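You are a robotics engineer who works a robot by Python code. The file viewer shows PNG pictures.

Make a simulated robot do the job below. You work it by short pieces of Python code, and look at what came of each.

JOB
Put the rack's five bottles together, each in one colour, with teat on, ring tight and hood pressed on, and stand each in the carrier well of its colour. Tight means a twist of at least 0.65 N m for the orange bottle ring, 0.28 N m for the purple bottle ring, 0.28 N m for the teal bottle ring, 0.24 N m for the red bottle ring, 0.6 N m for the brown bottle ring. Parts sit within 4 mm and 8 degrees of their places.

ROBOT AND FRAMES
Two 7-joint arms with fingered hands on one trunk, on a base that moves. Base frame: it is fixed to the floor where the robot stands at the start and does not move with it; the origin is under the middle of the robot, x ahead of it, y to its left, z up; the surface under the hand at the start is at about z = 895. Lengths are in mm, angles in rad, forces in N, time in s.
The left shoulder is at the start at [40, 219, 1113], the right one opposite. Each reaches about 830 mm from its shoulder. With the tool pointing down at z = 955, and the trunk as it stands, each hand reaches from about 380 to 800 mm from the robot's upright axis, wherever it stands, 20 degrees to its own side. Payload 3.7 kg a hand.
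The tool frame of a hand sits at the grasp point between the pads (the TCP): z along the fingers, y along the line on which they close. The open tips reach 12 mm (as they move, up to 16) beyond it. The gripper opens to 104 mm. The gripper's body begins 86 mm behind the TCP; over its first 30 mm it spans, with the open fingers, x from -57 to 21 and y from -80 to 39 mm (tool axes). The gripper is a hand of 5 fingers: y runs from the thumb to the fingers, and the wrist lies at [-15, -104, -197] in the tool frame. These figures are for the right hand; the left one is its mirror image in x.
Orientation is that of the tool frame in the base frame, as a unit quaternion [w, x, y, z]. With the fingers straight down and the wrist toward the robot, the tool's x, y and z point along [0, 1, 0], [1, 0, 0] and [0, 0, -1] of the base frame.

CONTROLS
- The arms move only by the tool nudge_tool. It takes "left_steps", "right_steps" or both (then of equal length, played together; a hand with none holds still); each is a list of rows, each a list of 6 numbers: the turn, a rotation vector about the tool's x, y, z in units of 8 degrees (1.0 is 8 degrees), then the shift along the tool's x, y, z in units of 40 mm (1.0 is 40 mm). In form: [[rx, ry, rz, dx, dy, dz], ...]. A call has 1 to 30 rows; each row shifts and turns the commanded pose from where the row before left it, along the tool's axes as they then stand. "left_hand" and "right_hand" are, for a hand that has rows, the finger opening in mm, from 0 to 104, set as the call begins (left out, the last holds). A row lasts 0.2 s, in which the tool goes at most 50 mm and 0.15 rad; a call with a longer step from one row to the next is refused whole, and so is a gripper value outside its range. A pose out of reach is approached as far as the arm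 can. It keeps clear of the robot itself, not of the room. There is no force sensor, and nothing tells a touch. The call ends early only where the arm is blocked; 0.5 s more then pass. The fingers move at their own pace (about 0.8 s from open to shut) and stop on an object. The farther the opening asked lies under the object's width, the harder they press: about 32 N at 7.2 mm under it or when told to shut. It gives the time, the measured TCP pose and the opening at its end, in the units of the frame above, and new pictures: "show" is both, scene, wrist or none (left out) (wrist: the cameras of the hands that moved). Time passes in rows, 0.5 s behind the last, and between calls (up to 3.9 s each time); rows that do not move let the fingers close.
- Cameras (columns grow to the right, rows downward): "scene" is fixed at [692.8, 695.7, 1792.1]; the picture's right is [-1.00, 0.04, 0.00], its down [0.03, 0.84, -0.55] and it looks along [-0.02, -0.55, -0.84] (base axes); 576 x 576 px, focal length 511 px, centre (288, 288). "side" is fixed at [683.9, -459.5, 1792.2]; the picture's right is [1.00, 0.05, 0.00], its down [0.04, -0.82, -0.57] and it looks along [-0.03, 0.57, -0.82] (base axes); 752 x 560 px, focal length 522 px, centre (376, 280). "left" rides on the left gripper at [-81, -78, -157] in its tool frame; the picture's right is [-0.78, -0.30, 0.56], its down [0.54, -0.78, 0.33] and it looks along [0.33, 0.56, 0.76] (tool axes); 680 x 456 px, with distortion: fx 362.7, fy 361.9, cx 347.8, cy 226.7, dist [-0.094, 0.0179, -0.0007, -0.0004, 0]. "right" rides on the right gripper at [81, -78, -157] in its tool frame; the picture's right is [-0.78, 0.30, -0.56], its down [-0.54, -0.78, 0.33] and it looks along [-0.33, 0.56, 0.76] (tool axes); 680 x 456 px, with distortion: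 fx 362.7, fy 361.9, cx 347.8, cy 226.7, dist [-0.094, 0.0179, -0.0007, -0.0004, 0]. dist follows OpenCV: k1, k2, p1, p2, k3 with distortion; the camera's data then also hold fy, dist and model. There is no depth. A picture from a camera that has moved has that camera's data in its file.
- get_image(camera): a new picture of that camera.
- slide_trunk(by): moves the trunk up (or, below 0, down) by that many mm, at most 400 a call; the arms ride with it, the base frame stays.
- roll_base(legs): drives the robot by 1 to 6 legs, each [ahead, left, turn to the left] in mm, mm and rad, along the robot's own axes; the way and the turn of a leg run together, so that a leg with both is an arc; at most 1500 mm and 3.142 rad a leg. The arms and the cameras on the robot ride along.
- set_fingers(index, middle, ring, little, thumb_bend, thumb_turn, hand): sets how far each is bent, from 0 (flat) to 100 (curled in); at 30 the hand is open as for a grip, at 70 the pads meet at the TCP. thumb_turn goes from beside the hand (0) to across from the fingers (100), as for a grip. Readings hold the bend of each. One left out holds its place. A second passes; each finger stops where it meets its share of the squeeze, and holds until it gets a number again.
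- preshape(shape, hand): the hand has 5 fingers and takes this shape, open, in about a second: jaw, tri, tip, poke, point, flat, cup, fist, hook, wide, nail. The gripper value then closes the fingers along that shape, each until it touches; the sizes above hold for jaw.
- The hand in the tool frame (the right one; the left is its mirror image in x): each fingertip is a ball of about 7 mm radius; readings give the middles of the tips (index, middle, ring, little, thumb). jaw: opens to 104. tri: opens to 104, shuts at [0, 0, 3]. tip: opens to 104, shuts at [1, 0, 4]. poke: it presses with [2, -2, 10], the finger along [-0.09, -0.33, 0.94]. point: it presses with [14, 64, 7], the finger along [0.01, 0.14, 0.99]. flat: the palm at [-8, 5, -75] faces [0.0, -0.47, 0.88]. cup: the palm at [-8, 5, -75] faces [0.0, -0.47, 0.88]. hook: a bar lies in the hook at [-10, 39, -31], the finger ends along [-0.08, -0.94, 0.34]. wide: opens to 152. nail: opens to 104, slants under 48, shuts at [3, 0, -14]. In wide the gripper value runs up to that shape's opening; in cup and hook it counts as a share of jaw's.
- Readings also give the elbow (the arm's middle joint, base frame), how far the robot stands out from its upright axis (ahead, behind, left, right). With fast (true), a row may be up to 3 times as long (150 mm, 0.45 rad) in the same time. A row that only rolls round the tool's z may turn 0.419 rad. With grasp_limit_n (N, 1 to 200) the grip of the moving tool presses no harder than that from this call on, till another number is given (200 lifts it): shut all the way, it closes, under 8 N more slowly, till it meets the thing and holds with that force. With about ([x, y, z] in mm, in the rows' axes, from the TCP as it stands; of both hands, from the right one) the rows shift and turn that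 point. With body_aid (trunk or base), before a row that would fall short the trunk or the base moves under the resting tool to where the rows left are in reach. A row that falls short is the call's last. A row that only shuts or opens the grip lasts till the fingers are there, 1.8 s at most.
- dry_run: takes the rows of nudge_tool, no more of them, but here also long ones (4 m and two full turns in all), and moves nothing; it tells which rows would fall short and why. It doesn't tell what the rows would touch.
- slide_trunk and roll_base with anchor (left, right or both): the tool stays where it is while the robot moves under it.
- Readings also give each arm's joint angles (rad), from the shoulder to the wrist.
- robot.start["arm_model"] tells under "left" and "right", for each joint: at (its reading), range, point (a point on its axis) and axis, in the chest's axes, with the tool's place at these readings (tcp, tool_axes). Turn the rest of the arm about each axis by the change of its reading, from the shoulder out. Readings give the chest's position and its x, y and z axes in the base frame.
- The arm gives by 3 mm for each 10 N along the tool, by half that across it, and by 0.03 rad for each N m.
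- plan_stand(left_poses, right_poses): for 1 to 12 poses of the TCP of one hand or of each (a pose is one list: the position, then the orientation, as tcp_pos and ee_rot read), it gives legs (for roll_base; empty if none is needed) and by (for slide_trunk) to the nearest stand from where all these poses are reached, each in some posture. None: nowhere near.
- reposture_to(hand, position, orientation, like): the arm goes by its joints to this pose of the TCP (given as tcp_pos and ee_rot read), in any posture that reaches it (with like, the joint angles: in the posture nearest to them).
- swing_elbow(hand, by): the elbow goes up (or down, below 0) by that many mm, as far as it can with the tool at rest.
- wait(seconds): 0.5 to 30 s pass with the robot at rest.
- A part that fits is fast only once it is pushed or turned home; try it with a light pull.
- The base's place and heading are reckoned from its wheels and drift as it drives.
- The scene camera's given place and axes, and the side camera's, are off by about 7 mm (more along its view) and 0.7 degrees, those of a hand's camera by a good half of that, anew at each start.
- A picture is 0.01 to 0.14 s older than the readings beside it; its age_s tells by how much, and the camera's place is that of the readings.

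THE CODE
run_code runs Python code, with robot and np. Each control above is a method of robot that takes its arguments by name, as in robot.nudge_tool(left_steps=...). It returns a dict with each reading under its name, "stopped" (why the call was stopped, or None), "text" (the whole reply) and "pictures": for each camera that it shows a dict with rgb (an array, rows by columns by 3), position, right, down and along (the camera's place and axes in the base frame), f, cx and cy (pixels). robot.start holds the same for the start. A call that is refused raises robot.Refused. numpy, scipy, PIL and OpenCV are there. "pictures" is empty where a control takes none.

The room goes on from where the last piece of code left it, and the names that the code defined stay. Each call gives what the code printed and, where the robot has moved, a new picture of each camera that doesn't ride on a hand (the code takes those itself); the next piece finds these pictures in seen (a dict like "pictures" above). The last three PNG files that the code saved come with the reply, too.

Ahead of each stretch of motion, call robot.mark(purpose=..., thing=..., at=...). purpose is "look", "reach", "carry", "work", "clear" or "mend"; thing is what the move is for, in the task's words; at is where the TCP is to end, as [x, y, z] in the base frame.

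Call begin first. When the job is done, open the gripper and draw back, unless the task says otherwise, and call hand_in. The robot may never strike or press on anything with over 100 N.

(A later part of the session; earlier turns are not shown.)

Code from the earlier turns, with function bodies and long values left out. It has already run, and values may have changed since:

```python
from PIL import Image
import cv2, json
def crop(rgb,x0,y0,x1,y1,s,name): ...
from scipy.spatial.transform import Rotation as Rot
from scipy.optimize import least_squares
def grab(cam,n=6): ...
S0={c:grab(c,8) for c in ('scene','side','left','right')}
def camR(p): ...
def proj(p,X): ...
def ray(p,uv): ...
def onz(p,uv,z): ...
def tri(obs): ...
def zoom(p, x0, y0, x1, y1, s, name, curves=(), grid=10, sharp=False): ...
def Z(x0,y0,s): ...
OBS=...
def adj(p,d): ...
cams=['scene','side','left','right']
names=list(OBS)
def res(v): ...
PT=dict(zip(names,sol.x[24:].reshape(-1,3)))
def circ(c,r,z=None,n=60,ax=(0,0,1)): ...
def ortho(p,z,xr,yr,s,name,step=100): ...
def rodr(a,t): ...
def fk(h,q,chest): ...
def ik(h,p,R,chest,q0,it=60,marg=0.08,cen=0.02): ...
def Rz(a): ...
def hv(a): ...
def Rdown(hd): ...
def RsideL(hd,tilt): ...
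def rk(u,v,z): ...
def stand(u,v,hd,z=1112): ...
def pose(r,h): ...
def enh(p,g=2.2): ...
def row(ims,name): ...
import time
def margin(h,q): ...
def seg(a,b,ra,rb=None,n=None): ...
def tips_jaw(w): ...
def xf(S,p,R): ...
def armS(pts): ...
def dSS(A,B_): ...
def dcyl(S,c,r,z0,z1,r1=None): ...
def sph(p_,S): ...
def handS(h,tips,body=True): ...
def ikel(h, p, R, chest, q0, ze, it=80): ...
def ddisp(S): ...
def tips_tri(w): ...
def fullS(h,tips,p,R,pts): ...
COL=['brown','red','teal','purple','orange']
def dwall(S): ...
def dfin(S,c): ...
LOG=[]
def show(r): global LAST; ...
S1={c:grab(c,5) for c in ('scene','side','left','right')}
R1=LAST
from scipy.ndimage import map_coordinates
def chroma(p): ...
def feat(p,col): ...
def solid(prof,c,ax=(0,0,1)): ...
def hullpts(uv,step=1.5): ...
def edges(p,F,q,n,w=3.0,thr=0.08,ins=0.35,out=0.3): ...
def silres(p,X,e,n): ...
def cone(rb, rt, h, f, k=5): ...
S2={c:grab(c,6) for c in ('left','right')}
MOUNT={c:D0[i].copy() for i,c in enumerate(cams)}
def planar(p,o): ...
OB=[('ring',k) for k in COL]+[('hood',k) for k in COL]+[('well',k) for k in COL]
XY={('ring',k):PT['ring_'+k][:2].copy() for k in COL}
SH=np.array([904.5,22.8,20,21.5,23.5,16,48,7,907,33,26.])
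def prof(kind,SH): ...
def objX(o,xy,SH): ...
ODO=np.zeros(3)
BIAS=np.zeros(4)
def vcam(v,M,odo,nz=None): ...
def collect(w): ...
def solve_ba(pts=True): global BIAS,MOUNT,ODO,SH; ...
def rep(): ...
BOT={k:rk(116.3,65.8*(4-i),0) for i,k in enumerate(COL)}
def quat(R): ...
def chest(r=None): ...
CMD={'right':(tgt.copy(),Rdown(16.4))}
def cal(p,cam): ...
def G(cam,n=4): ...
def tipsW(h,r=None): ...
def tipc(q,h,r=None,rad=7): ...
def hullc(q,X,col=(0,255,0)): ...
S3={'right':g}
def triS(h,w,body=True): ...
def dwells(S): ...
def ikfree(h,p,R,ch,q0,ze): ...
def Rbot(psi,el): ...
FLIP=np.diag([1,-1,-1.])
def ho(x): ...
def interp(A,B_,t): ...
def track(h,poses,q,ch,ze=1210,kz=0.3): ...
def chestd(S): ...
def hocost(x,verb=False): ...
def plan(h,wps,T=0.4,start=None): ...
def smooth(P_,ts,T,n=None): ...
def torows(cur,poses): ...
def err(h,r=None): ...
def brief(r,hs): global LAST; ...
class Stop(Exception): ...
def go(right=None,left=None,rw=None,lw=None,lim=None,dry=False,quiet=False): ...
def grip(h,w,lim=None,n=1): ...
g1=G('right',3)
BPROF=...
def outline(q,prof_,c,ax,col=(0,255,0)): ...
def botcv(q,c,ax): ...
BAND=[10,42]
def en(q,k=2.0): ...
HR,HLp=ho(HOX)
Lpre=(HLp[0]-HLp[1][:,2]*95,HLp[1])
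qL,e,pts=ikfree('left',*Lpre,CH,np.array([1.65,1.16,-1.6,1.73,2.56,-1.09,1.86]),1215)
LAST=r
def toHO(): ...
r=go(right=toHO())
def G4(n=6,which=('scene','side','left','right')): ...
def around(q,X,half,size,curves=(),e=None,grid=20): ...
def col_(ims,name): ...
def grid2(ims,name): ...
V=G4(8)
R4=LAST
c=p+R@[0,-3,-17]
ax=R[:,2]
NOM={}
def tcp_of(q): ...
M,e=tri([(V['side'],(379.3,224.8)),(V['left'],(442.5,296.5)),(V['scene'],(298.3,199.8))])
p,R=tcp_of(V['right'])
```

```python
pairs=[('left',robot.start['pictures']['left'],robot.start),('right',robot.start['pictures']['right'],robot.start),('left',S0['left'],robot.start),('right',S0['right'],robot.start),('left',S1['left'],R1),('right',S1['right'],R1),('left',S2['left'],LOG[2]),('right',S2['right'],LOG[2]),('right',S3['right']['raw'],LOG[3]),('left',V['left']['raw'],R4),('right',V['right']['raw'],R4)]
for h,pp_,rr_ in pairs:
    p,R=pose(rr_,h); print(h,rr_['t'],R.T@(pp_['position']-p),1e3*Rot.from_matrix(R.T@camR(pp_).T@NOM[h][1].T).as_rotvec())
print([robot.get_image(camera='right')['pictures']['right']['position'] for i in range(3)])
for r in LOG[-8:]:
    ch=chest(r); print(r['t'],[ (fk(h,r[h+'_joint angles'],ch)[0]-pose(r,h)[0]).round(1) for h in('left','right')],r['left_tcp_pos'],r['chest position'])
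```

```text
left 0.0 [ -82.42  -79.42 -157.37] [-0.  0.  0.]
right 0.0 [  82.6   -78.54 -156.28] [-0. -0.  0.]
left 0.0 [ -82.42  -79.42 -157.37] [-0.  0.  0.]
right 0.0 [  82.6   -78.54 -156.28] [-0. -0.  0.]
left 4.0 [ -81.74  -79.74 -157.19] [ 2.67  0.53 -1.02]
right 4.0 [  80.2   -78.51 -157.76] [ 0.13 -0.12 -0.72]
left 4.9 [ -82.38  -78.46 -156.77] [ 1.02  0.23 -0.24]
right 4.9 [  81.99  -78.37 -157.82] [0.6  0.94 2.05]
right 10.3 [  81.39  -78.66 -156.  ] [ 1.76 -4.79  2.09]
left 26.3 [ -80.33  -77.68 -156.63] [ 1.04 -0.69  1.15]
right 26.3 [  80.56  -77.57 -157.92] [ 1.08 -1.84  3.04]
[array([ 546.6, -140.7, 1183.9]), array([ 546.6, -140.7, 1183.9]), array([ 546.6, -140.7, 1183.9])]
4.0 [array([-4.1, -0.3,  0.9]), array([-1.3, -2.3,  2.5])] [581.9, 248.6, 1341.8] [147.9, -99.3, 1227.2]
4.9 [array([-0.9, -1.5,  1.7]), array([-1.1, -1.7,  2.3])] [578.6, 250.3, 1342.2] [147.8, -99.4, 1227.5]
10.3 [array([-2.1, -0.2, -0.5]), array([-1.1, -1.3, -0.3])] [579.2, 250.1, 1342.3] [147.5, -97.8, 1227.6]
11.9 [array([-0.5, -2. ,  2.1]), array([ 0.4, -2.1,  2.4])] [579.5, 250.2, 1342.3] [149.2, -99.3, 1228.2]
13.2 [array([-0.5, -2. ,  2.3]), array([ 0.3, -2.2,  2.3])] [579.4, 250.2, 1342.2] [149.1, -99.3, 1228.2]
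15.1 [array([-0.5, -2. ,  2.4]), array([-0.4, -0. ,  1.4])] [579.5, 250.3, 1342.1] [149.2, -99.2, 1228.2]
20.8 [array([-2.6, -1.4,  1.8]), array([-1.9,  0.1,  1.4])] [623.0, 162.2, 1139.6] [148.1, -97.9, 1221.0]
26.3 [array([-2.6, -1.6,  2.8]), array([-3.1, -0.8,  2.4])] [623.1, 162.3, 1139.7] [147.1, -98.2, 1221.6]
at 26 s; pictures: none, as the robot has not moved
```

```python
NOM['left']=(np.array([-81.4,-78.4,-157.]),NOM['left'][1]); NOM['right']=(np.array([81.3,-78.3,-157.1]),NOM['right'][1])
Mx=np.diag([-1,1,1.]); Rn=Rot.from_matrix([NOM['right'][1],Mx@NOM['left'][1]@np.diag([-1,1,1.])]).mean().as_matrix()
NOM['right']=(NOM['right'][0],Rn); NOM['left']=(NOM['left'][0],Mx@Rn@np.diag([-1,1,1.]))
def fuse(raw,cam,r):
    if cam not in('left','right'): return raw,None
    p,R=pose(r,cam); Rc=Rot.from_matrix(camR(raw).T@NOM[cam][1].T).as_matrix(); pc=raw['position']-R@NOM[cam][0]
    if np.linalg.norm(pc-p)<3.5: p=(p+pc)/2; R=Rot.from_matrix([R,Rc]).mean().as_matrix()
    else: p,R=pc,Rc
    q=dict(raw); q['position']=p+R@NOM[cam][0]; q['right'],q['down'],q['along']=(R@NOM[cam][1]).T; return q,(p,R)
def G(cam,n=4):
    raw=grab(cam,n); f,T=fuse(raw,cam,LAST); q=cal(f,cam); q['raw']=raw; q['fused']=f; q['cam']=cam; q['T']=T; return q
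def frame(ax):
    ax=np.array(ax,float); ax=ax/np.linalg.norm(ax); a=np.cross(ax,[1,0,0] if abs(ax[0])<.9 else [0,1,0]); a/=np.linalg.norm(a); return np.c_[a,np.cross(ax,a),ax]
from scipy.spatial import cKDTree
def contour_pts(q,prof_,c,F,step=1.5,sub=3):
    """model points (segment index i+t, phi) on the outline and their 2D normals"""
    prof_=np.array(prof_,float); s=np.concatenate([np.linspace(i,i+1,max(1,int(np.linalg.norm(prof_[i+1]-prof_[i])/1.5)),endpoint=False) for i in range(len(prof_)-1)]+[[len(prof_)-1]])
    ph=np.linspace(0,2*np.pi,180,endpoint=False); Sg,Ph=np.meshgrid(s,ph,indexing='ij'); X=surf(prof_,c,F,Sg.ravel(),Ph.ravel()); uv=proj(q,X).reshape(len(s),len(ph),2)
    o=uv.reshape(-1,2).min(0)-3; k=6; W,H=((uv.reshape(-1,2).max(0)-o+3)*k).astype(int); m=np.zeros((H,W),np.uint8)
    for i in range(len(s)-1): cv2.fillConvexPoly(m,cv2.convexHull(((uv[i:i+2].reshape(-1,2)-o)*k).round().astype(np.int32)),255)
    ct=max(cv2.findContours(m,cv2.RETR_EXTERNAL,cv2.CHAIN_APPROX_NONE)[0],key=len)[:,0]/k+o
    t=np.roll(ct,-8,0)-np.roll(ct,8,0); t/=np.linalg.norm(t,axis=1)[:,None]+1e-9; n=np.c_[t[:,1],-t[:,0]]
    if np.mean(np.sum(n*(ct-ct.mean(0)),1))<0: n=-n
    ii=np.arange(0,len(ct),int(step*k)); j=cKDTree(uv.reshape(-1,2)).query(ct[ii])[1]
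    return Sg.ravel()[j],Ph.ravel()[j],n[ii]
def surf(prof_,c,F,s,ph):
    i=np.arange(len(prof_)); r=np.interp(s,i,prof_[:,0]); h=np.interp(s,i,prof_[:,1]); return c+np.c_[r*np.cos(ph),r*np.sin(ph),h]@F.T
def findedge(img,uv,n,w,thr,pol=0):
    t=np.arange(-w-1,w+1.01,.25); P_=uv[:,None]+n[:,None]*t[None,:,None]; tn=np.c_[-n[:,1],n[:,0]]
    ch=[img] if img.ndim==2 else [img[...,k] for k in range(img.shape[2])]
    v=np.array([np.mean([map_coordinates(I,[P_[...,1]+d*tn[:,1:2],P_[...,0]+d*tn[:,0:1]],order=1,mode='nearest') for d in(-1,0,1)],0) for I in ch])
    g=(v[...,:-6]-v[...,6:])/1.5; g=np.sqrt((g**2).mean(0)) if pol==0 else pol*g.mean(0); tt=t[3:-3]
    pk=(g[:,1:-1]>=g[:,:-2])&(g[:,1:-1]>g[:,2:])&(g[:,1:-1]>thr); sc_=np.where(pk,np.sqrt(np.maximum(g[:,1:-1],0))*np.exp(-.5*(tt[1:-1]/w)**2),0); k=sc_.argmax(1)+1; ii=np.arange(len(uv))
    a,b,c_=g[ii,k-1],g[ii,k],g[ii,k+1]; off=tt[k]+.25*np.clip((a-c_)/(2*(a-2*b+c_)-1e-9),-1,1); H,W=img.shape[:2]
    ok=(sc_.max(1)>0)&(uv[:,0]>4)&(uv[:,0]<W-5)&(uv[:,1]>4)&(uv[:,1]<H-5); return uv+n*off[:,None],ok
def occl(q,X,S,pad=1.5):
    if S is None: return np.zeros(len(X),bool)
    d=X-q['position']; L=np.linalg.norm(d,axis=1); d/=L[:,None]; w=S[:,:3]-q['position']; t=d@w.T; dist=np.sqrt(np.maximum((w*w).sum(1)[None]-t*t,0))
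    return ((dist<S[:,3]+pad)&(t<L[:,None]+2)&(t>15)).any(1)
def handsW(V_=None):
    S=[]
    for h in('left','right'):
        p,R=pose(LAST,h); t=LAST[h+'_fingertips']; w=(t[0][1]+t[1][1])/2-t[4][1]-15.3; S.append(xf(triS(h,w)[:-8],p,R))
    return np.vstack(S)
def bottle_meas(q,col,c,F,prof_,band,w,S,sil=True):
    out=[]; f=q['f32'].astype(np.float32)
    if sil:
        s,ph,n=contour_pts(q,prof_,c,F); X=surf(prof_,c,F,s,ph); e,ok=findedge(f,proj(q,X),n,w,1.6); ok&=~occl(q,X,S); out.append(('s',s[ok],ph[ok],e[ok],n[ok]))
    ph=np.linspace(0,2*np.pi,int(170*q['f']/((c-q['position'])@q['along'])/1.5),endpoint=False)
    for bi,hb in enumerate(band):
        rb_=np.interp(hb,prof_[:,1],prof_[:,0]); u=np.c_[np.cos(ph),np.sin(ph),0*ph]@F.T; X=c+u*rb_+F[:,2]*hb; d=q['position']-X; d/=np.linalg.norm(d,axis=1)[:,None]
        uv=proj(q,X); t=np.roll(uv,-1,0)-np.roll(uv,1,0); t/=np.linalg.norm(t,axis=1)[:,None]; n=np.c_[t[:,1],-t[:,0]]
        sg=np.sign(np.sum(n*(proj(q,X+F[:,2]*(1 if bi else -1))-uv),1)); n*=sg[:,None]
        e,ok=findedge(f,uv,n,w,4,pol=-1); ft=feat(q,col); vin=map_coordinates(ft,[(e-2*n)[:,1],(e-2*n)[:,0]],order=1,mode='nearest')
        ok&=(np.sum(u*d,1)>.15)&(vin>.25)&~occl(q,X,S); out.append(('b',bi,ph[ok],e[ok],n[ok]))
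    return out
def cauchy(r): return np.sign(r)*np.sqrt(2*np.log1p(r*r/2))
def fit_bottle(V_,col,c,ax,ws=(5,3,2,1.5),free=False,camfree=0.5,S=None,verb=True):
    global BPROF,BAND
    c=np.array(c,float); F=frame(ax); ks=list(V_); S=handsW() if S is None else S; off=np.zeros((len(ks),2))
    def sh(q,o): q=dict(q); q['position']=q['position']+o[0]*q['right']+o[1]*q['down']; return q
    for w in ws:
        Ms=[bottle_meas(sh(V_[k],off[i]),col,c,F,BPROF,BAND,w*(1 if k in('left','right') else .7)+.3,S) for i,k in enumerate(ks)]
        def unp(x):
            F2=F@Rot.from_rotvec([x[3]/50,x[4]/50,0]).as_matrix(); c2=c+F[:,2]*50+x[:3]-F2[:,2]*50; o=x[5:5+2*len(ks)].reshape(-1,2); y=x[5+2*len(ks):]
            pr=BPROF.copy(); bd=np.array(BAND,float)
            if free: pr[:,0]+=y[:len(pr)]; pr[:,1]*=1+y[len(pr)]/100; bd+=y[len(pr)+1:len(pr)+3]; pr[-5:-1,1]+=y[-1]
            return c2,F2,o,pr,bd,y
        def f(x):
            c2,F2,o,pr,bd,y=unp(x); out=[]
            for i,k in enumerate(ks):
                q=sh(V_[k],o[i])
                for ty,s,ph,e,n in Ms[i]:
                    if not len(ph): continue
                    X=surf(pr,c2,F2,s,ph) if ty=='s' else c2+np.c_[np.cos(ph),np.sin(ph),0*ph]@F2.T*np.interp(bd[s],pr[:,1],pr[:,0])+F2[:,2]*bd[s]
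                    out.append(.4*cauchy(np.sum((proj(q,X)-e)*n,1)/(0.25+w*.1)))
                out.append(o[i]/(camfree*(1.5 if k in('scene','side') else 1)))
            if free: out.append(y/2.5)
            return np.concatenate(out)
        s=least_squares(f,np.r_[np.zeros(5),off.ravel(),np.zeros(len(BPROF)+4 if free else 0)],max_nfev=15); c,F,off,pr,bd,_=unp(s.x)
        if free: BPROF,BAND=pr,bd
    if verb: print('bottle base',c.round(1),'axis',F[:,2].round(3),'n',[sum(len(m[2]) for m in M_) for M_ in Ms],'cost/n',round(s.cost/len(s.fun),3),'cam off',dict(zip(ks,off.round(1).tolist())))
    return c,F[:,2],{k:sh(V_[k],off[i]) for i,k in enumerate(ks)}
V=G4(8); S4=V
BPROF[:,1]*=103/99; BAND=[12,43]
p,R=V['right']['T']; c=p+R@[-1,-4,-19.5]; ax=(M-c)/np.linalg.norm(M-c)
c,ax,V2=fit_bottle(V,'brown',c,ax,ws=(6,4,3),camfree=2)
c,ax,V2=fit_bottle(V,'brown',c,ax,ws=(3,2,2,1.5),free=True,camfree=2); print(BPROF.T,BAND,R.T@(c-p),R.T@ax)
grid2([around(V2[k],c+ax*50,72,700,botcv(V2[k],c,ax),e=1.5) for k in V],'a.png')
```

```text
bottle base [ 583.9   35.4 1155. ] axis [ 0.77  0.64 -0.06] n [124, 127, 220, 200] cost/n 0.116 cam off {'scene': [-2.3, 0.6], 'side': [1.6, -2.6], 'left': [2.2, 0.3], 'right': [3.1, -0.1]}
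bottle base [ 581.1   34.8 1152.7] axis [ 0.79  0.62 -0.03] n [113, 121, 197, 135] cost/n 0.073 cam off {'scene': [-1.0, 0.3], 'side': [-0.5, -0.8], 'left': [1.7, -0.7], 'right': [1.8, -1.3]}
[[ 25.93  27.87  27.84  28.12  27.93  26.73  27.03  27.41  27.09  24.89  18.53  18.7   17.27]
 [  0.     2.07   5.19  10.37  25.93  41.48  57.04  67.41  73.97  80.19  85.37  87.45 102.66]] [13.21 45.9 ] [ -6.66  -0.92 -18.32] [0.04 0.02 1.  ]
at 26 s; pictures: a.png
```

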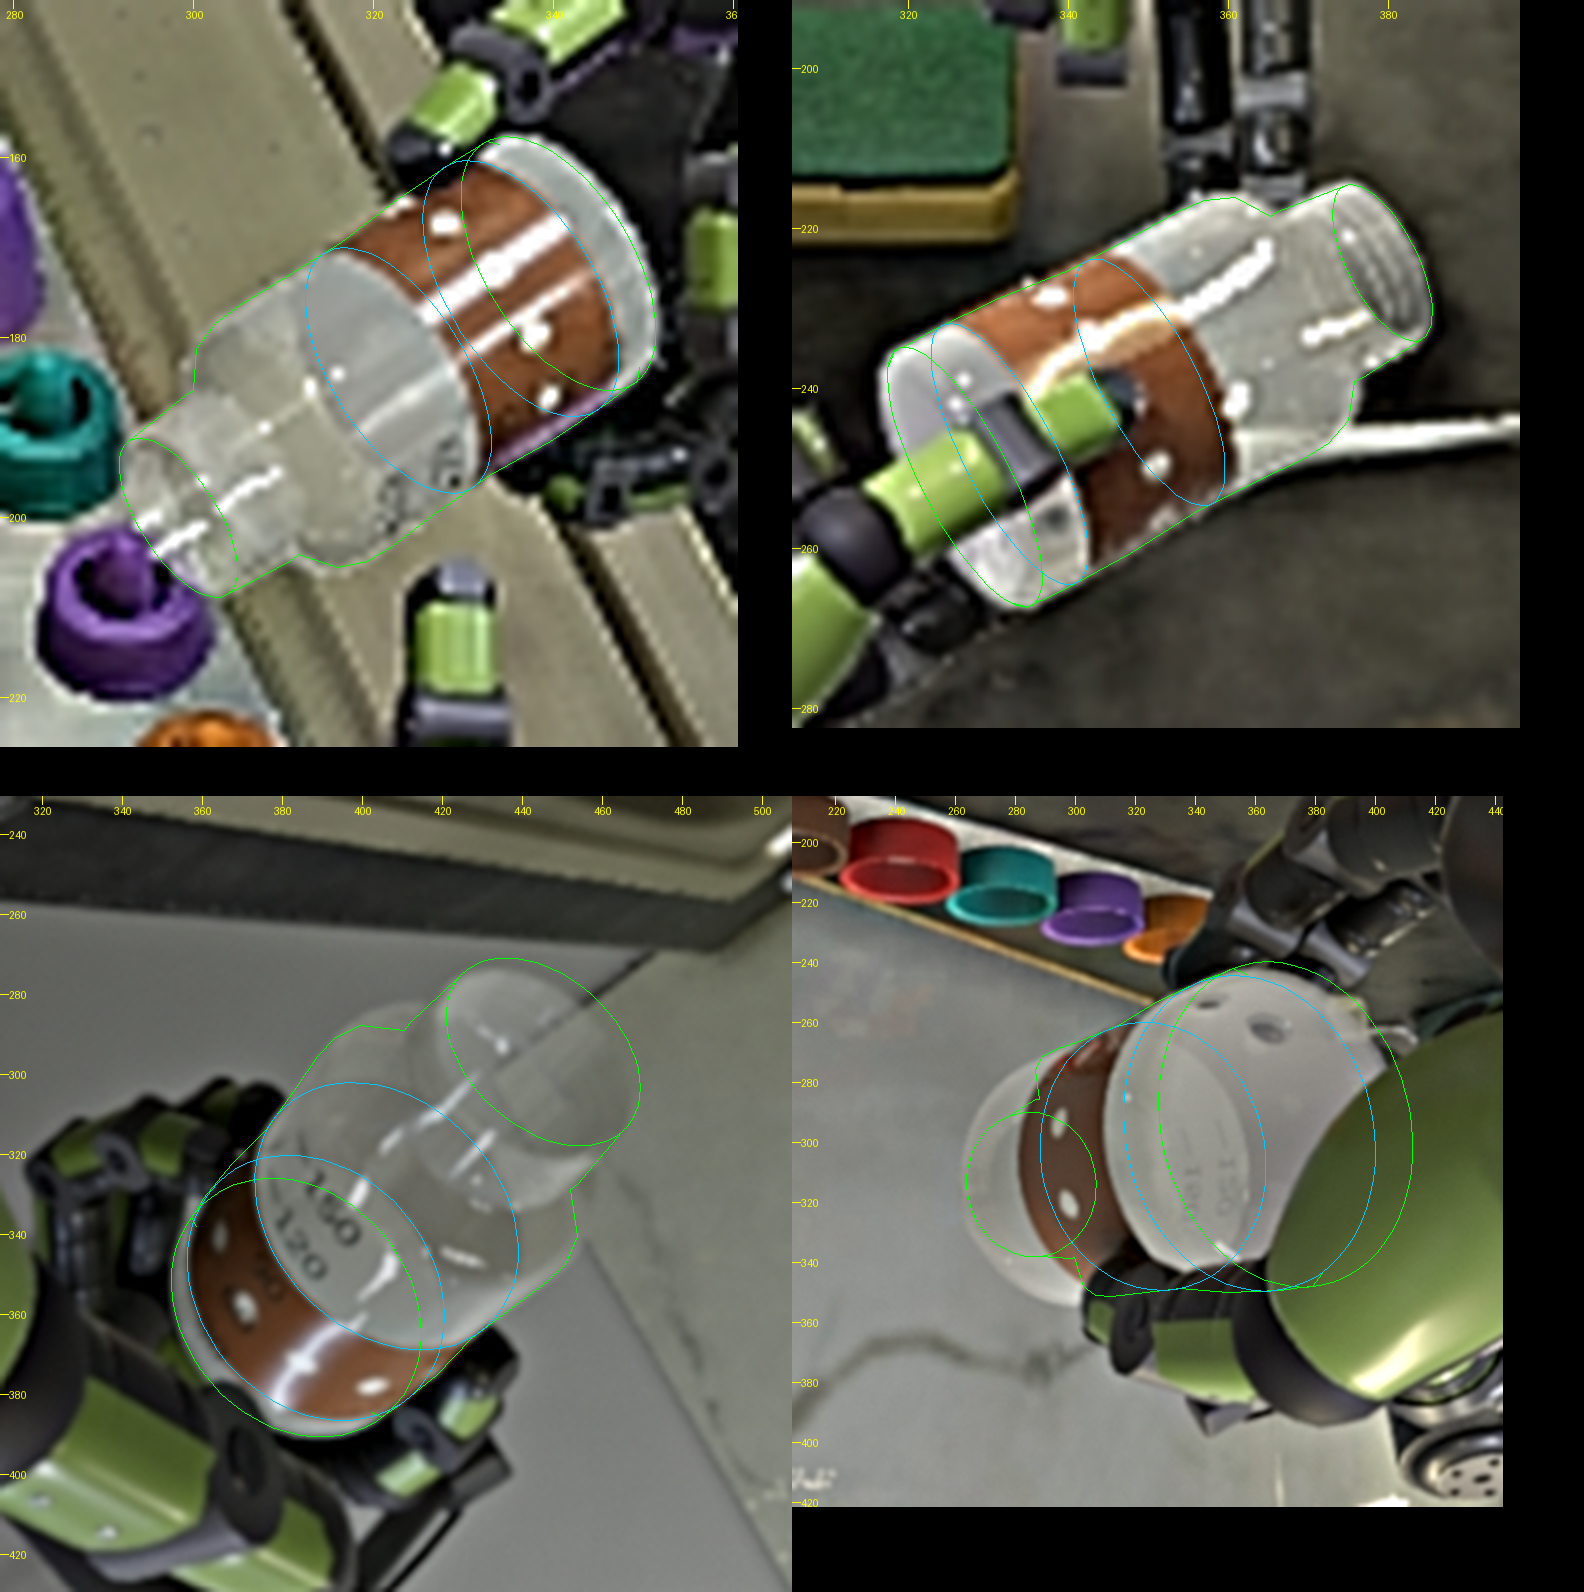

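```python
def tc(q): return tipc(q,'right')+[(a,(0,255,255)) for a,b in tipc(q,'left')]
mid=(pose(LAST,'left')[0]+pose(LAST,'right')[0])/2
grid2([around(V[k],mid,130,800,tc(V[k])) for k in ('scene','side')],'a.png')
wc=[circ(np.r_[XY[('well',k)],0],33,z) for k in COL for z in(906,933)]
zoom(V['right'],0,0,680,456,2,'b.png',tc(V['right'])+wc+[hullc(V['right'],objX(o,XY[o],SH)) for o in OB if o[0]!='well'],grid=50)
zoom(V['left'],0,0,680,456,2,'c.png',tc(V['left'])+[hullc(V['left'],objX(o,XY[o],SH)) for o in OB if o[0]!='well'],grid=50)
```

```text
at 26 s; pictures: a.png, b.png, c.png
```

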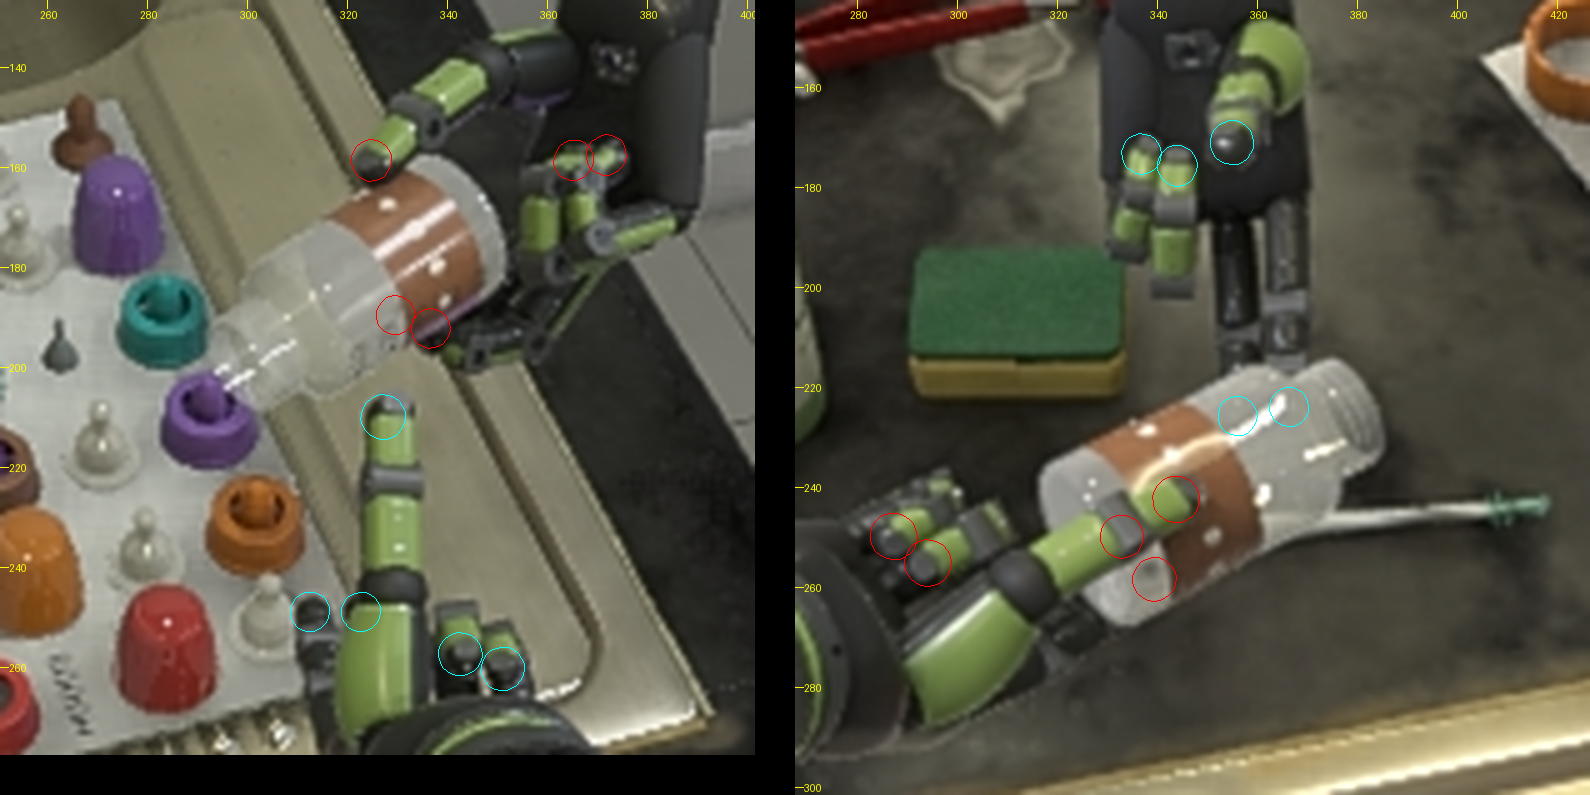

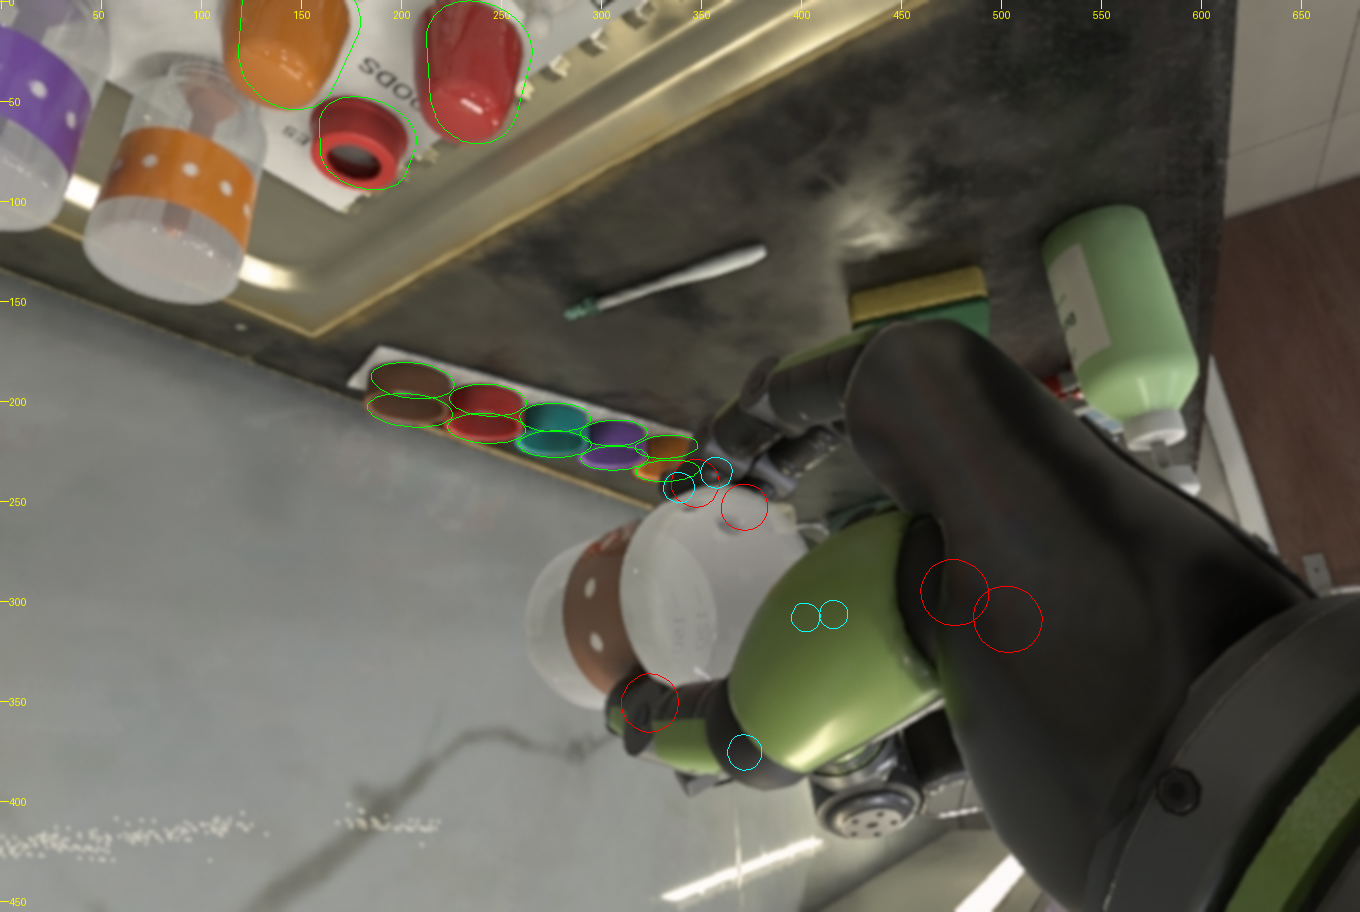

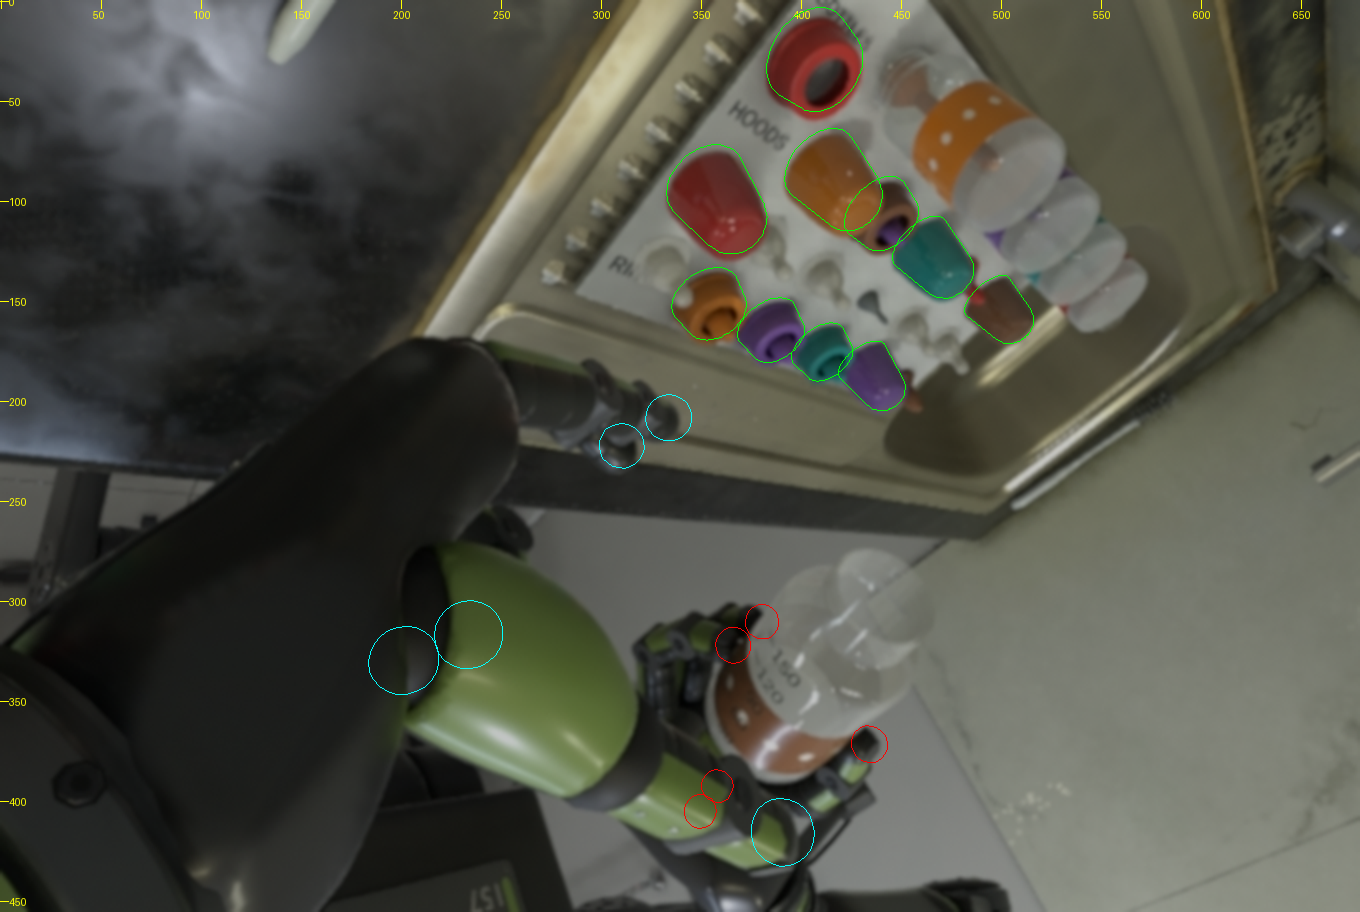

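```python
def mkprof(sh):
    bp=np.c_[sh[11:20],[0,2,6,12,28,44,58,70,0]]; bp[-1,1]=sh[20]-5
    bot=np.r_[bp,[[(sh[19]+sh[21])/2+1.5,sh[20]],[sh[21],sh[20]+5],[sh[21],sh[22]-1.5],[sh[21]-1,sh[22]]]]
    band=np.array([[np.interp(h_,bot[:,1],bot[:,0]),h_] for h_ in sh[23:25]])
    return dict(ring=cone(sh[1],sh[2],sh[3],2,3),hood=cone(*sh[4:8],6),well=np.array([[sh[9],0],[sh[9],sh[10]]]),bottle=bot,band=band)
SH2=np.r_[903,23,19.7,20.5,23,16,48,12,906,33,27.5, 25.5,27.6,28.1,28.1,27.5,26.8,27.1,27.5,26.5, 80,18.5,103,13,45.5]
PROF=mkprof(SH2); KINDS=list(PROF)
def meas(q,o,w,S,PROF_=None):
    PR_=PROF_ or PROF; kind=o['kind']; c,F=o['c'],o['F']; f=q['f32'].astype(np.float32); out=[]
    cc=(c+F[:,2]*10-q['position'])@camR(q).T
    if cc[2]<60 or abs(cc[0]/cc[2])>1.15 or abs(cc[1]/cc[2])>.85: return out
    s,ph,n=contour_pts(q,PR_[kind],c,F); X=surf(PR_[kind],c,F,s,ph); e,ok=findedge(f,proj(q,X),n,w,1.6 if kind in('bottle','teat') else 3); ok&=~occl(q,X,S)
    def at(ft,p_): return map_coordinates(ft,[p_[:,1],p_[:,0]],order=1,mode='nearest')
    if kind not in('bottle','teat'):
        ft=feat(q,o['col']); ok&=(at(ft,e-2*n)>.33)&(at(ft,e+2.5*n)<.3)
    out.append((kind,s[ok],ph[ok],e[ok],n[ok]))
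    if kind=='bottle':
        ph=np.linspace(0,2*np.pi,int(170*q['f']/cc[2]/1.5),endpoint=False)
        for bi,(rb_,hb) in enumerate(PR_['band']):
            u=np.c_[np.cos(ph),np.sin(ph),0*ph]@F.T; X=c+u*rb_+F[:,2]*hb; d=q['position']-X; d/=np.linalg.norm(d,axis=1)[:,None]
            uv=proj(q,X); t=np.roll(uv,-1,0)-np.roll(uv,1,0); t/=np.linalg.norm(t,axis=1)[:,None]; n=np.c_[t[:,1],-t[:,0]]
            n*=np.sign(np.sum(n*(proj(q,X+F[:,2]*(1 if bi else -1))-uv),1))[:,None]
            e,ok=findedge(f,uv,n,w,4); ft=feat(q,o['col']); ok&=(np.sum(u*d,1)>.15)&(at(ft,e-2*n)>.25)&(at(ft,e+2.5*n)<.3)&~occl(q,X,S)
            out.append(('band',np.full(ok.sum(),float(bi)),ph[ok],e[ok],n[ok]))
    return out
def handsAt(r):
    S=[]
    for h in('left','right'):
        p,R=pose(r,h); t=r[h+'_fingertips']; w=(t[0][1]+t[1][1])/2-t[4][1]-15.3
        S.append(xf(triS(h,w) if r[h+'_shape']=='tri' else handS(h,np.array(t)*([-1,1,1] if h=='left' else 1)),p,R))
    return np.vstack(S)
OBJ={o:dict(kind=o[0],col=o[1],c=np.r_[XY[o],SH2[8] if o[0]=='well' else SH2[0]],F=np.eye(3)) for o in OB}
for k in COL: OBJ[('bottle',k)]=dict(kind='bottle',col=k,c=BOT[k]+[0,0,SH2[0]+SH2[22]],F=FLIP.copy())
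OBJ[('held','brown')]=dict(kind='bottle',col='brown',c=c+np.array([1.5,-1.5,0]),F=frame(ax),free=True)
rackobjs=[o for o in OBJ if o[0]!='held']
def mkview(raw,cam,r,objs,old=False):
    f,T=fuse(raw,cam,r); return dict(p=f,cam=cam,old=old,objs=objs,S=handsAt(r),nz=np.zeros(6))
VW=[mkview(S0[k],k,robot.start,rackobjs,True) for k in cams]
for v in VW[:2]: v['old']=False
VW+=[mkview(S2[k],k,LOG[2],rackobjs) for k in('left','right')]+[mkview(S3['right']['raw'],'right',LOG[3],rackobjs)]
later=[o for o in OBJ if o!=('bottle','brown')]
VW+=[mkview(S4[k]['raw'],k,R4,later if k in('left','right') else [('held','brown')]) for k in cams]
VW.append(mkview(g1['raw'],'right',LOG[5],[o for o in rackobjs if o!=('bottle','brown')])); print(LOG[5]['t'])
def bulk(o,PR_=None):
    pr=(PR_ or PROF)[o['kind']]; hs=np.linspace(pr[0,1]+8,pr[-1,1]-10,4); return np.c_[o['c']+np.outer(hs,o['F'][:,2]),np.interp(hs,pr[:,1],pr[:,0])-3]
def BA(w,nit=6):
    global MOUNT,ODO,SH2,PROF,BIAS
    keys=list(OBJ); off={};k=0
    for kd in KINDS: off[kd]=k; k+=len(PROF[kd])
    for v in VW:
        q=vcam(v,MOUNT,ODO,v['nz']); rows=[]
        for o in v['objs']:
            S=np.vstack([v['S']]+[bulk(OBJ[o2]) for o2 in v['objs'] if o2!=o and o2[0]!='well'])
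            for kd,s,ph,e,n in meas(q,OBJ[o],w,S): rows.append(np.c_[np.full(len(s),keys.index(o)),s+off[kd],ph,e,n])
        v['M']=np.vstack(rows)
    hv_=[v for v in VW if v['cam'] in('left','right')]; nfree=[5 if OBJ[o].get('free') else 2 for o in keys]; io=np.r_[0,np.cumsum(nfree)]
    x0=np.r_[np.concatenate([MOUNT[c] for c in cams]),ODO,SH2,BIAS,np.zeros(io[-1]),np.concatenate([v['nz'] for v in hv_]),np.concatenate([PT[n] for n in names])]
    def unpack(x):
        M={c:x[6*i:6*i+6] for i,c in enumerate(cams)}; i=24; odo=x[i:i+3]; i+=3; sh=x[i:i+len(SH2)]; i+=len(SH2); b=x[i:i+4]; i+=4
        d=x[i:i+io[-1]]; i+=io[-1]; nz=x[i:i+6*len(hv_)].reshape(-1,6); i+=6*len(hv_); C=[];Fs=[]
        for j,o in enumerate(keys):
            O_=OBJ[o]; dd=d[io[j]:io[j+1]]
            if O_.get('free'): C.append(O_['c']+dd[:3]); Fs.append(O_['F']@Rot.from_rotvec([dd[3]/50,dd[4]/50,0]).as_matrix())
            else: C.append([O_['c'][0]+dd[0],O_['c'][1]+dd[1],sh[8] if o[0]=='well' else sh[0]+sh[22] if o[0]=='bottle' else sh[0]]); Fs.append(O_['F'])
        return M,odo,sh,b,np.array(C),np.array(Fs),nz,x[i:].reshape(-1,3),d
    PI={c:([j for j,nm in enumerate(names) if c in OBS[nm]]) for c in cams}; PU={c:np.array([OBS[names[j]][c] for j in PI[c]]) for c in cams}
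    def f(x):
        M,odo,sh,b,C,Fs,nz,X,d=unpack(x); pr=mkprof(sh); tab=np.vstack([pr[kd] for kd in KINDS]); ii=np.arange(len(tab)); out=[]; k=0
        for iv,v in enumerate(VW):
            n_=None
            if v['cam'] in('left','right'): n_=nz[k]; k+=1
            q=vcam(v,M,odo,n_); m=v['M']; oi=m[:,0].astype(int); r_=np.interp(m[:,1],ii,tab[:,0]); h_=np.interp(m[:,1],ii,tab[:,1])
            P_=C[oi]+np.einsum('nij,nj->ni',Fs[oi],np.c_[r_*np.cos(m[:,2]),r_*np.sin(m[:,2]),h_])
            out.append(.4*cauchy((np.sum((m[:,3:5]-proj(q,P_))*m[:,5:7],1)-b[cams.index(v['cam'])])/(.2+.1*w)))
            if iv<4: out.append(((proj(q,X[PI[v['cam']]])-PU[v['cam']])/0.35).ravel())
        for i,c in enumerate(cams):
            kk=1 if i<2 else .6; out+=[M[c][:3]/(0.007*kk),M[c][3:]/(np.array([4,4,8])*kk)]
        out+=[odo/[5,5,.01],b/0.2,(nz/[.0013,.0013,.0013,.55,.55,.55]).ravel(),(sh-SH2)/2,d/10]
        return np.concatenate(out)
    s=least_squares(f,x0,x_scale='jac',max_nfev=nit); MOUNT,ODO,SH2,BIAS,C,Fs,nz,X,_=unpack(s.x); PROF=mkprof(SH2)
    for j,o in enumerate(keys): OBJ[o]['c']=C[j]; OBJ[o]['F']=Fs[j]
    for v,n in zip(hv_,nz): v['nz']=n
    for n,x in zip(names,X): PT[n]=x
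    print('w',w,'cost/n',round(s.cost/len(s.fun),4),[len(v['M']) for v in VW])
BIAS=np.zeros(4); t0=time.time()
for w in (6,5,3,2,1.5): BA(w)
print(time.time()-t0)
def rep():
    for c_ in cams: print(c_,np.degrees(MOUNT[c_][:3]),MOUNT[c_][3:])
    print('odo',ODO[:2],np.degrees(ODO[2]),'bias',BIAS,'\nSH',SH2)
    for v in VW:
        if v['cam'] in('left','right'): print('  nz',v['cam'],(v['nz']*[1e3,1e3,1e3,1,1,1]).round(1))
rep(); H_=OBJ[('held','brown')]; p,R=V['right']['T']; print(R.T@(H_['c']-p),R.T@H_['F'][:,2])
```

```text
13.2
w 6 cost/n 0.056 [904, 1161, 749, 1587, 996, 1323, 1049, 124, 143, 1201, 1070, 916]
w 5 cost/n 0.0442 [971, 1180, 774, 1596, 1011, 1336, 1074, 126, 145, 1230, 1203, 937]
w 3 cost/n 0.0494 [1049, 1200, 775, 1597, 1019, 1335, 1063, 126, 146, 1236, 1222, 931]
w 2 cost/n 0.0549 [1053, 1208, 778, 1571, 1019, 1328, 1044, 127, 145, 1229, 1204, 911]
w 1.5 cost/n 0.0577 [1052, 1205, 771, 1547, 1000, 1310, 1022, 128, 147, 1207, 1182, 900]
112.5293197631836
scene [0.14 0.18 0.39] [ -3.97  -1.78 -13.87]
side [ 0.19 -0.11  0.54] [ 0.04 -2.59  2.99]
left [ 0.19 -0.04  0.34] [ 5.21 -3.83 -0.03]
right [-0.13  0.34  0.66] [ 1.32  1.29 -4.52]
odo [-0.08  1.98] 0.17667719036227686 bias [-0.04 -0.06 -0.06 -0.02] 
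SH [905.24  23.16  19.54  20.    23.4   16.96  48.04  16.97 906.9   33.11  26.28  26.28  27.59  28.02  27.91  27.44  26.78  26.85  27.4   27.1   80.13  20.18
 100.75  13.01  48.3 ]
  nz left [-0.5  0.3  0.3  0.1 -0.2 -0.1]
  nz right [-0.6  0.1 -0.4 -0.2 -0.1 -0.1]
  nz left [-0.1 -0.5  0.5  0.1 -0.1  0.2]
  nz right [-0.2  1.3 -0.4 -0.1  0.1 -0.1]
  nz right [ 0.3 -1.2  0.3  0.5  0.5 -0.1]
  nz left [ 0.9  0.1 -0.2  0.1  0.1 -0.1]
  nz right [ 0.4  0.4  0.   0.2 -0.1  0.1]
  nz right [-0.1 -0.   1.5 -0.3 -0.4  0.1]
[ -5.23  -3.83 -19.38] [0.02 0.03 1.  ]
at 26 s; pictures: none, as the robot has not moved
```

```python
for o in OBJ: print(o,OBJ[o]['c'])
for n in ('T0','T1','T2','T4','T5','peg_gray','peg_red','peg_brown','rk_np','rk_nm','c_nm','w_brown','w_orange'): print(n,PT[n])
def ocv(q,o,col=(0,255,0)):
    s,ph,n=contour_pts(q,PROF[o['kind']],o['c'],o['F']); X=surf(PROF[o['kind']],o['c'],o['F'],s,ph); out=[(np.vstack([X,X[:1]]),col)]
    if o['kind']=='bottle': out+=[(circ(o['c']+o['F'][:,2]*h_,r_,ax=o['F'][:,2]),(0,200,255)) for r_,h_ in list(PROF['band'])+[PROF['bottle'][-1]]]
    return out
V=G4(6); H_=OBJ[('held','brown')]
grid2([around(V[k],H_['c']+H_['F'][:,2]*50,72,700,ocv(V[k],H_),e=1.5) for k in V],'a.png')
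q=vcam(VW[-1],MOUNT,ODO,VW[-1]['nz']); zoom(q,0,0,450,456,3,'b.png',sum([ocv(q,OBJ[o]) for o in [('bottle','red'),('bottle','teal'),('hood','brown'),('hood','teal')]],[]),grid=50)
```

```text
('ring', 'brown') [763.9  -61.04 905.24]
('ring', 'red') [763.9   69.34 905.24]
('ring', 'teal') [ 682.73 -154.39  905.24]
('ring', 'purple') [663.65 -91.28 905.24]
('ring', 'orange') [644.66 -28.4  905.24]
('hood', 'brown') [ 820.85 -249.99  905.24]
('hood', 'red') [686.64  45.29 905.24]
('hood', 'teal') [ 782.72 -123.96  905.24]
('hood', 'purple') [ 704.33 -215.64  905.24]
('hood', 'orange') [744.78   1.89 905.24]
('well', 'brown') [903.12 301.   906.9 ]
('well', 'red') [866.91 358.34 906.9 ]
('well', 'teal') [830.63 415.54 906.9 ]
('well', 'purple') [794.25 473.1  906.9 ]
('well', 'orange') [757.97 530.23 906.9 ]
('bottle', 'brown') [ 881.84 -231.63 1006.  ]
('bottle', 'red') [ 862.79 -168.58 1006.  ]
('bottle', 'teal') [ 843.83 -105.71 1006.  ]
('bottle', 'purple') [ 824.81  -42.64 1006.  ]
('bottle', 'orange') [ 805.9    20.38 1006.  ]
('held', 'brown') [ 581.96   32.18 1154.71]
T0 [641.98  24.74 937.07]
T1 [694.05 -13.67 937.74]
T2 [712.86 -76.21 938.32]
T4 [ 751.02 -202.19  937.62]
T5 [ 769.91 -264.01  937.59]
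peg_gray [ 732.08 -139.1   929.71]
peg_red [ 801.5  -186.43  933.2 ]
peg_brown [ 720.37 -279.3   937.4 ]
rk_np [593.11  46.24 903.66]
rk_nm [ 703.24 -319.26  905.17]
c_nm [890.7  246.18 905.66]
w_brown [902.85 300.98 930.75]
w_orange [757.9  531.8  931.41]
at 26 s; pictures: a.png, b.png
```

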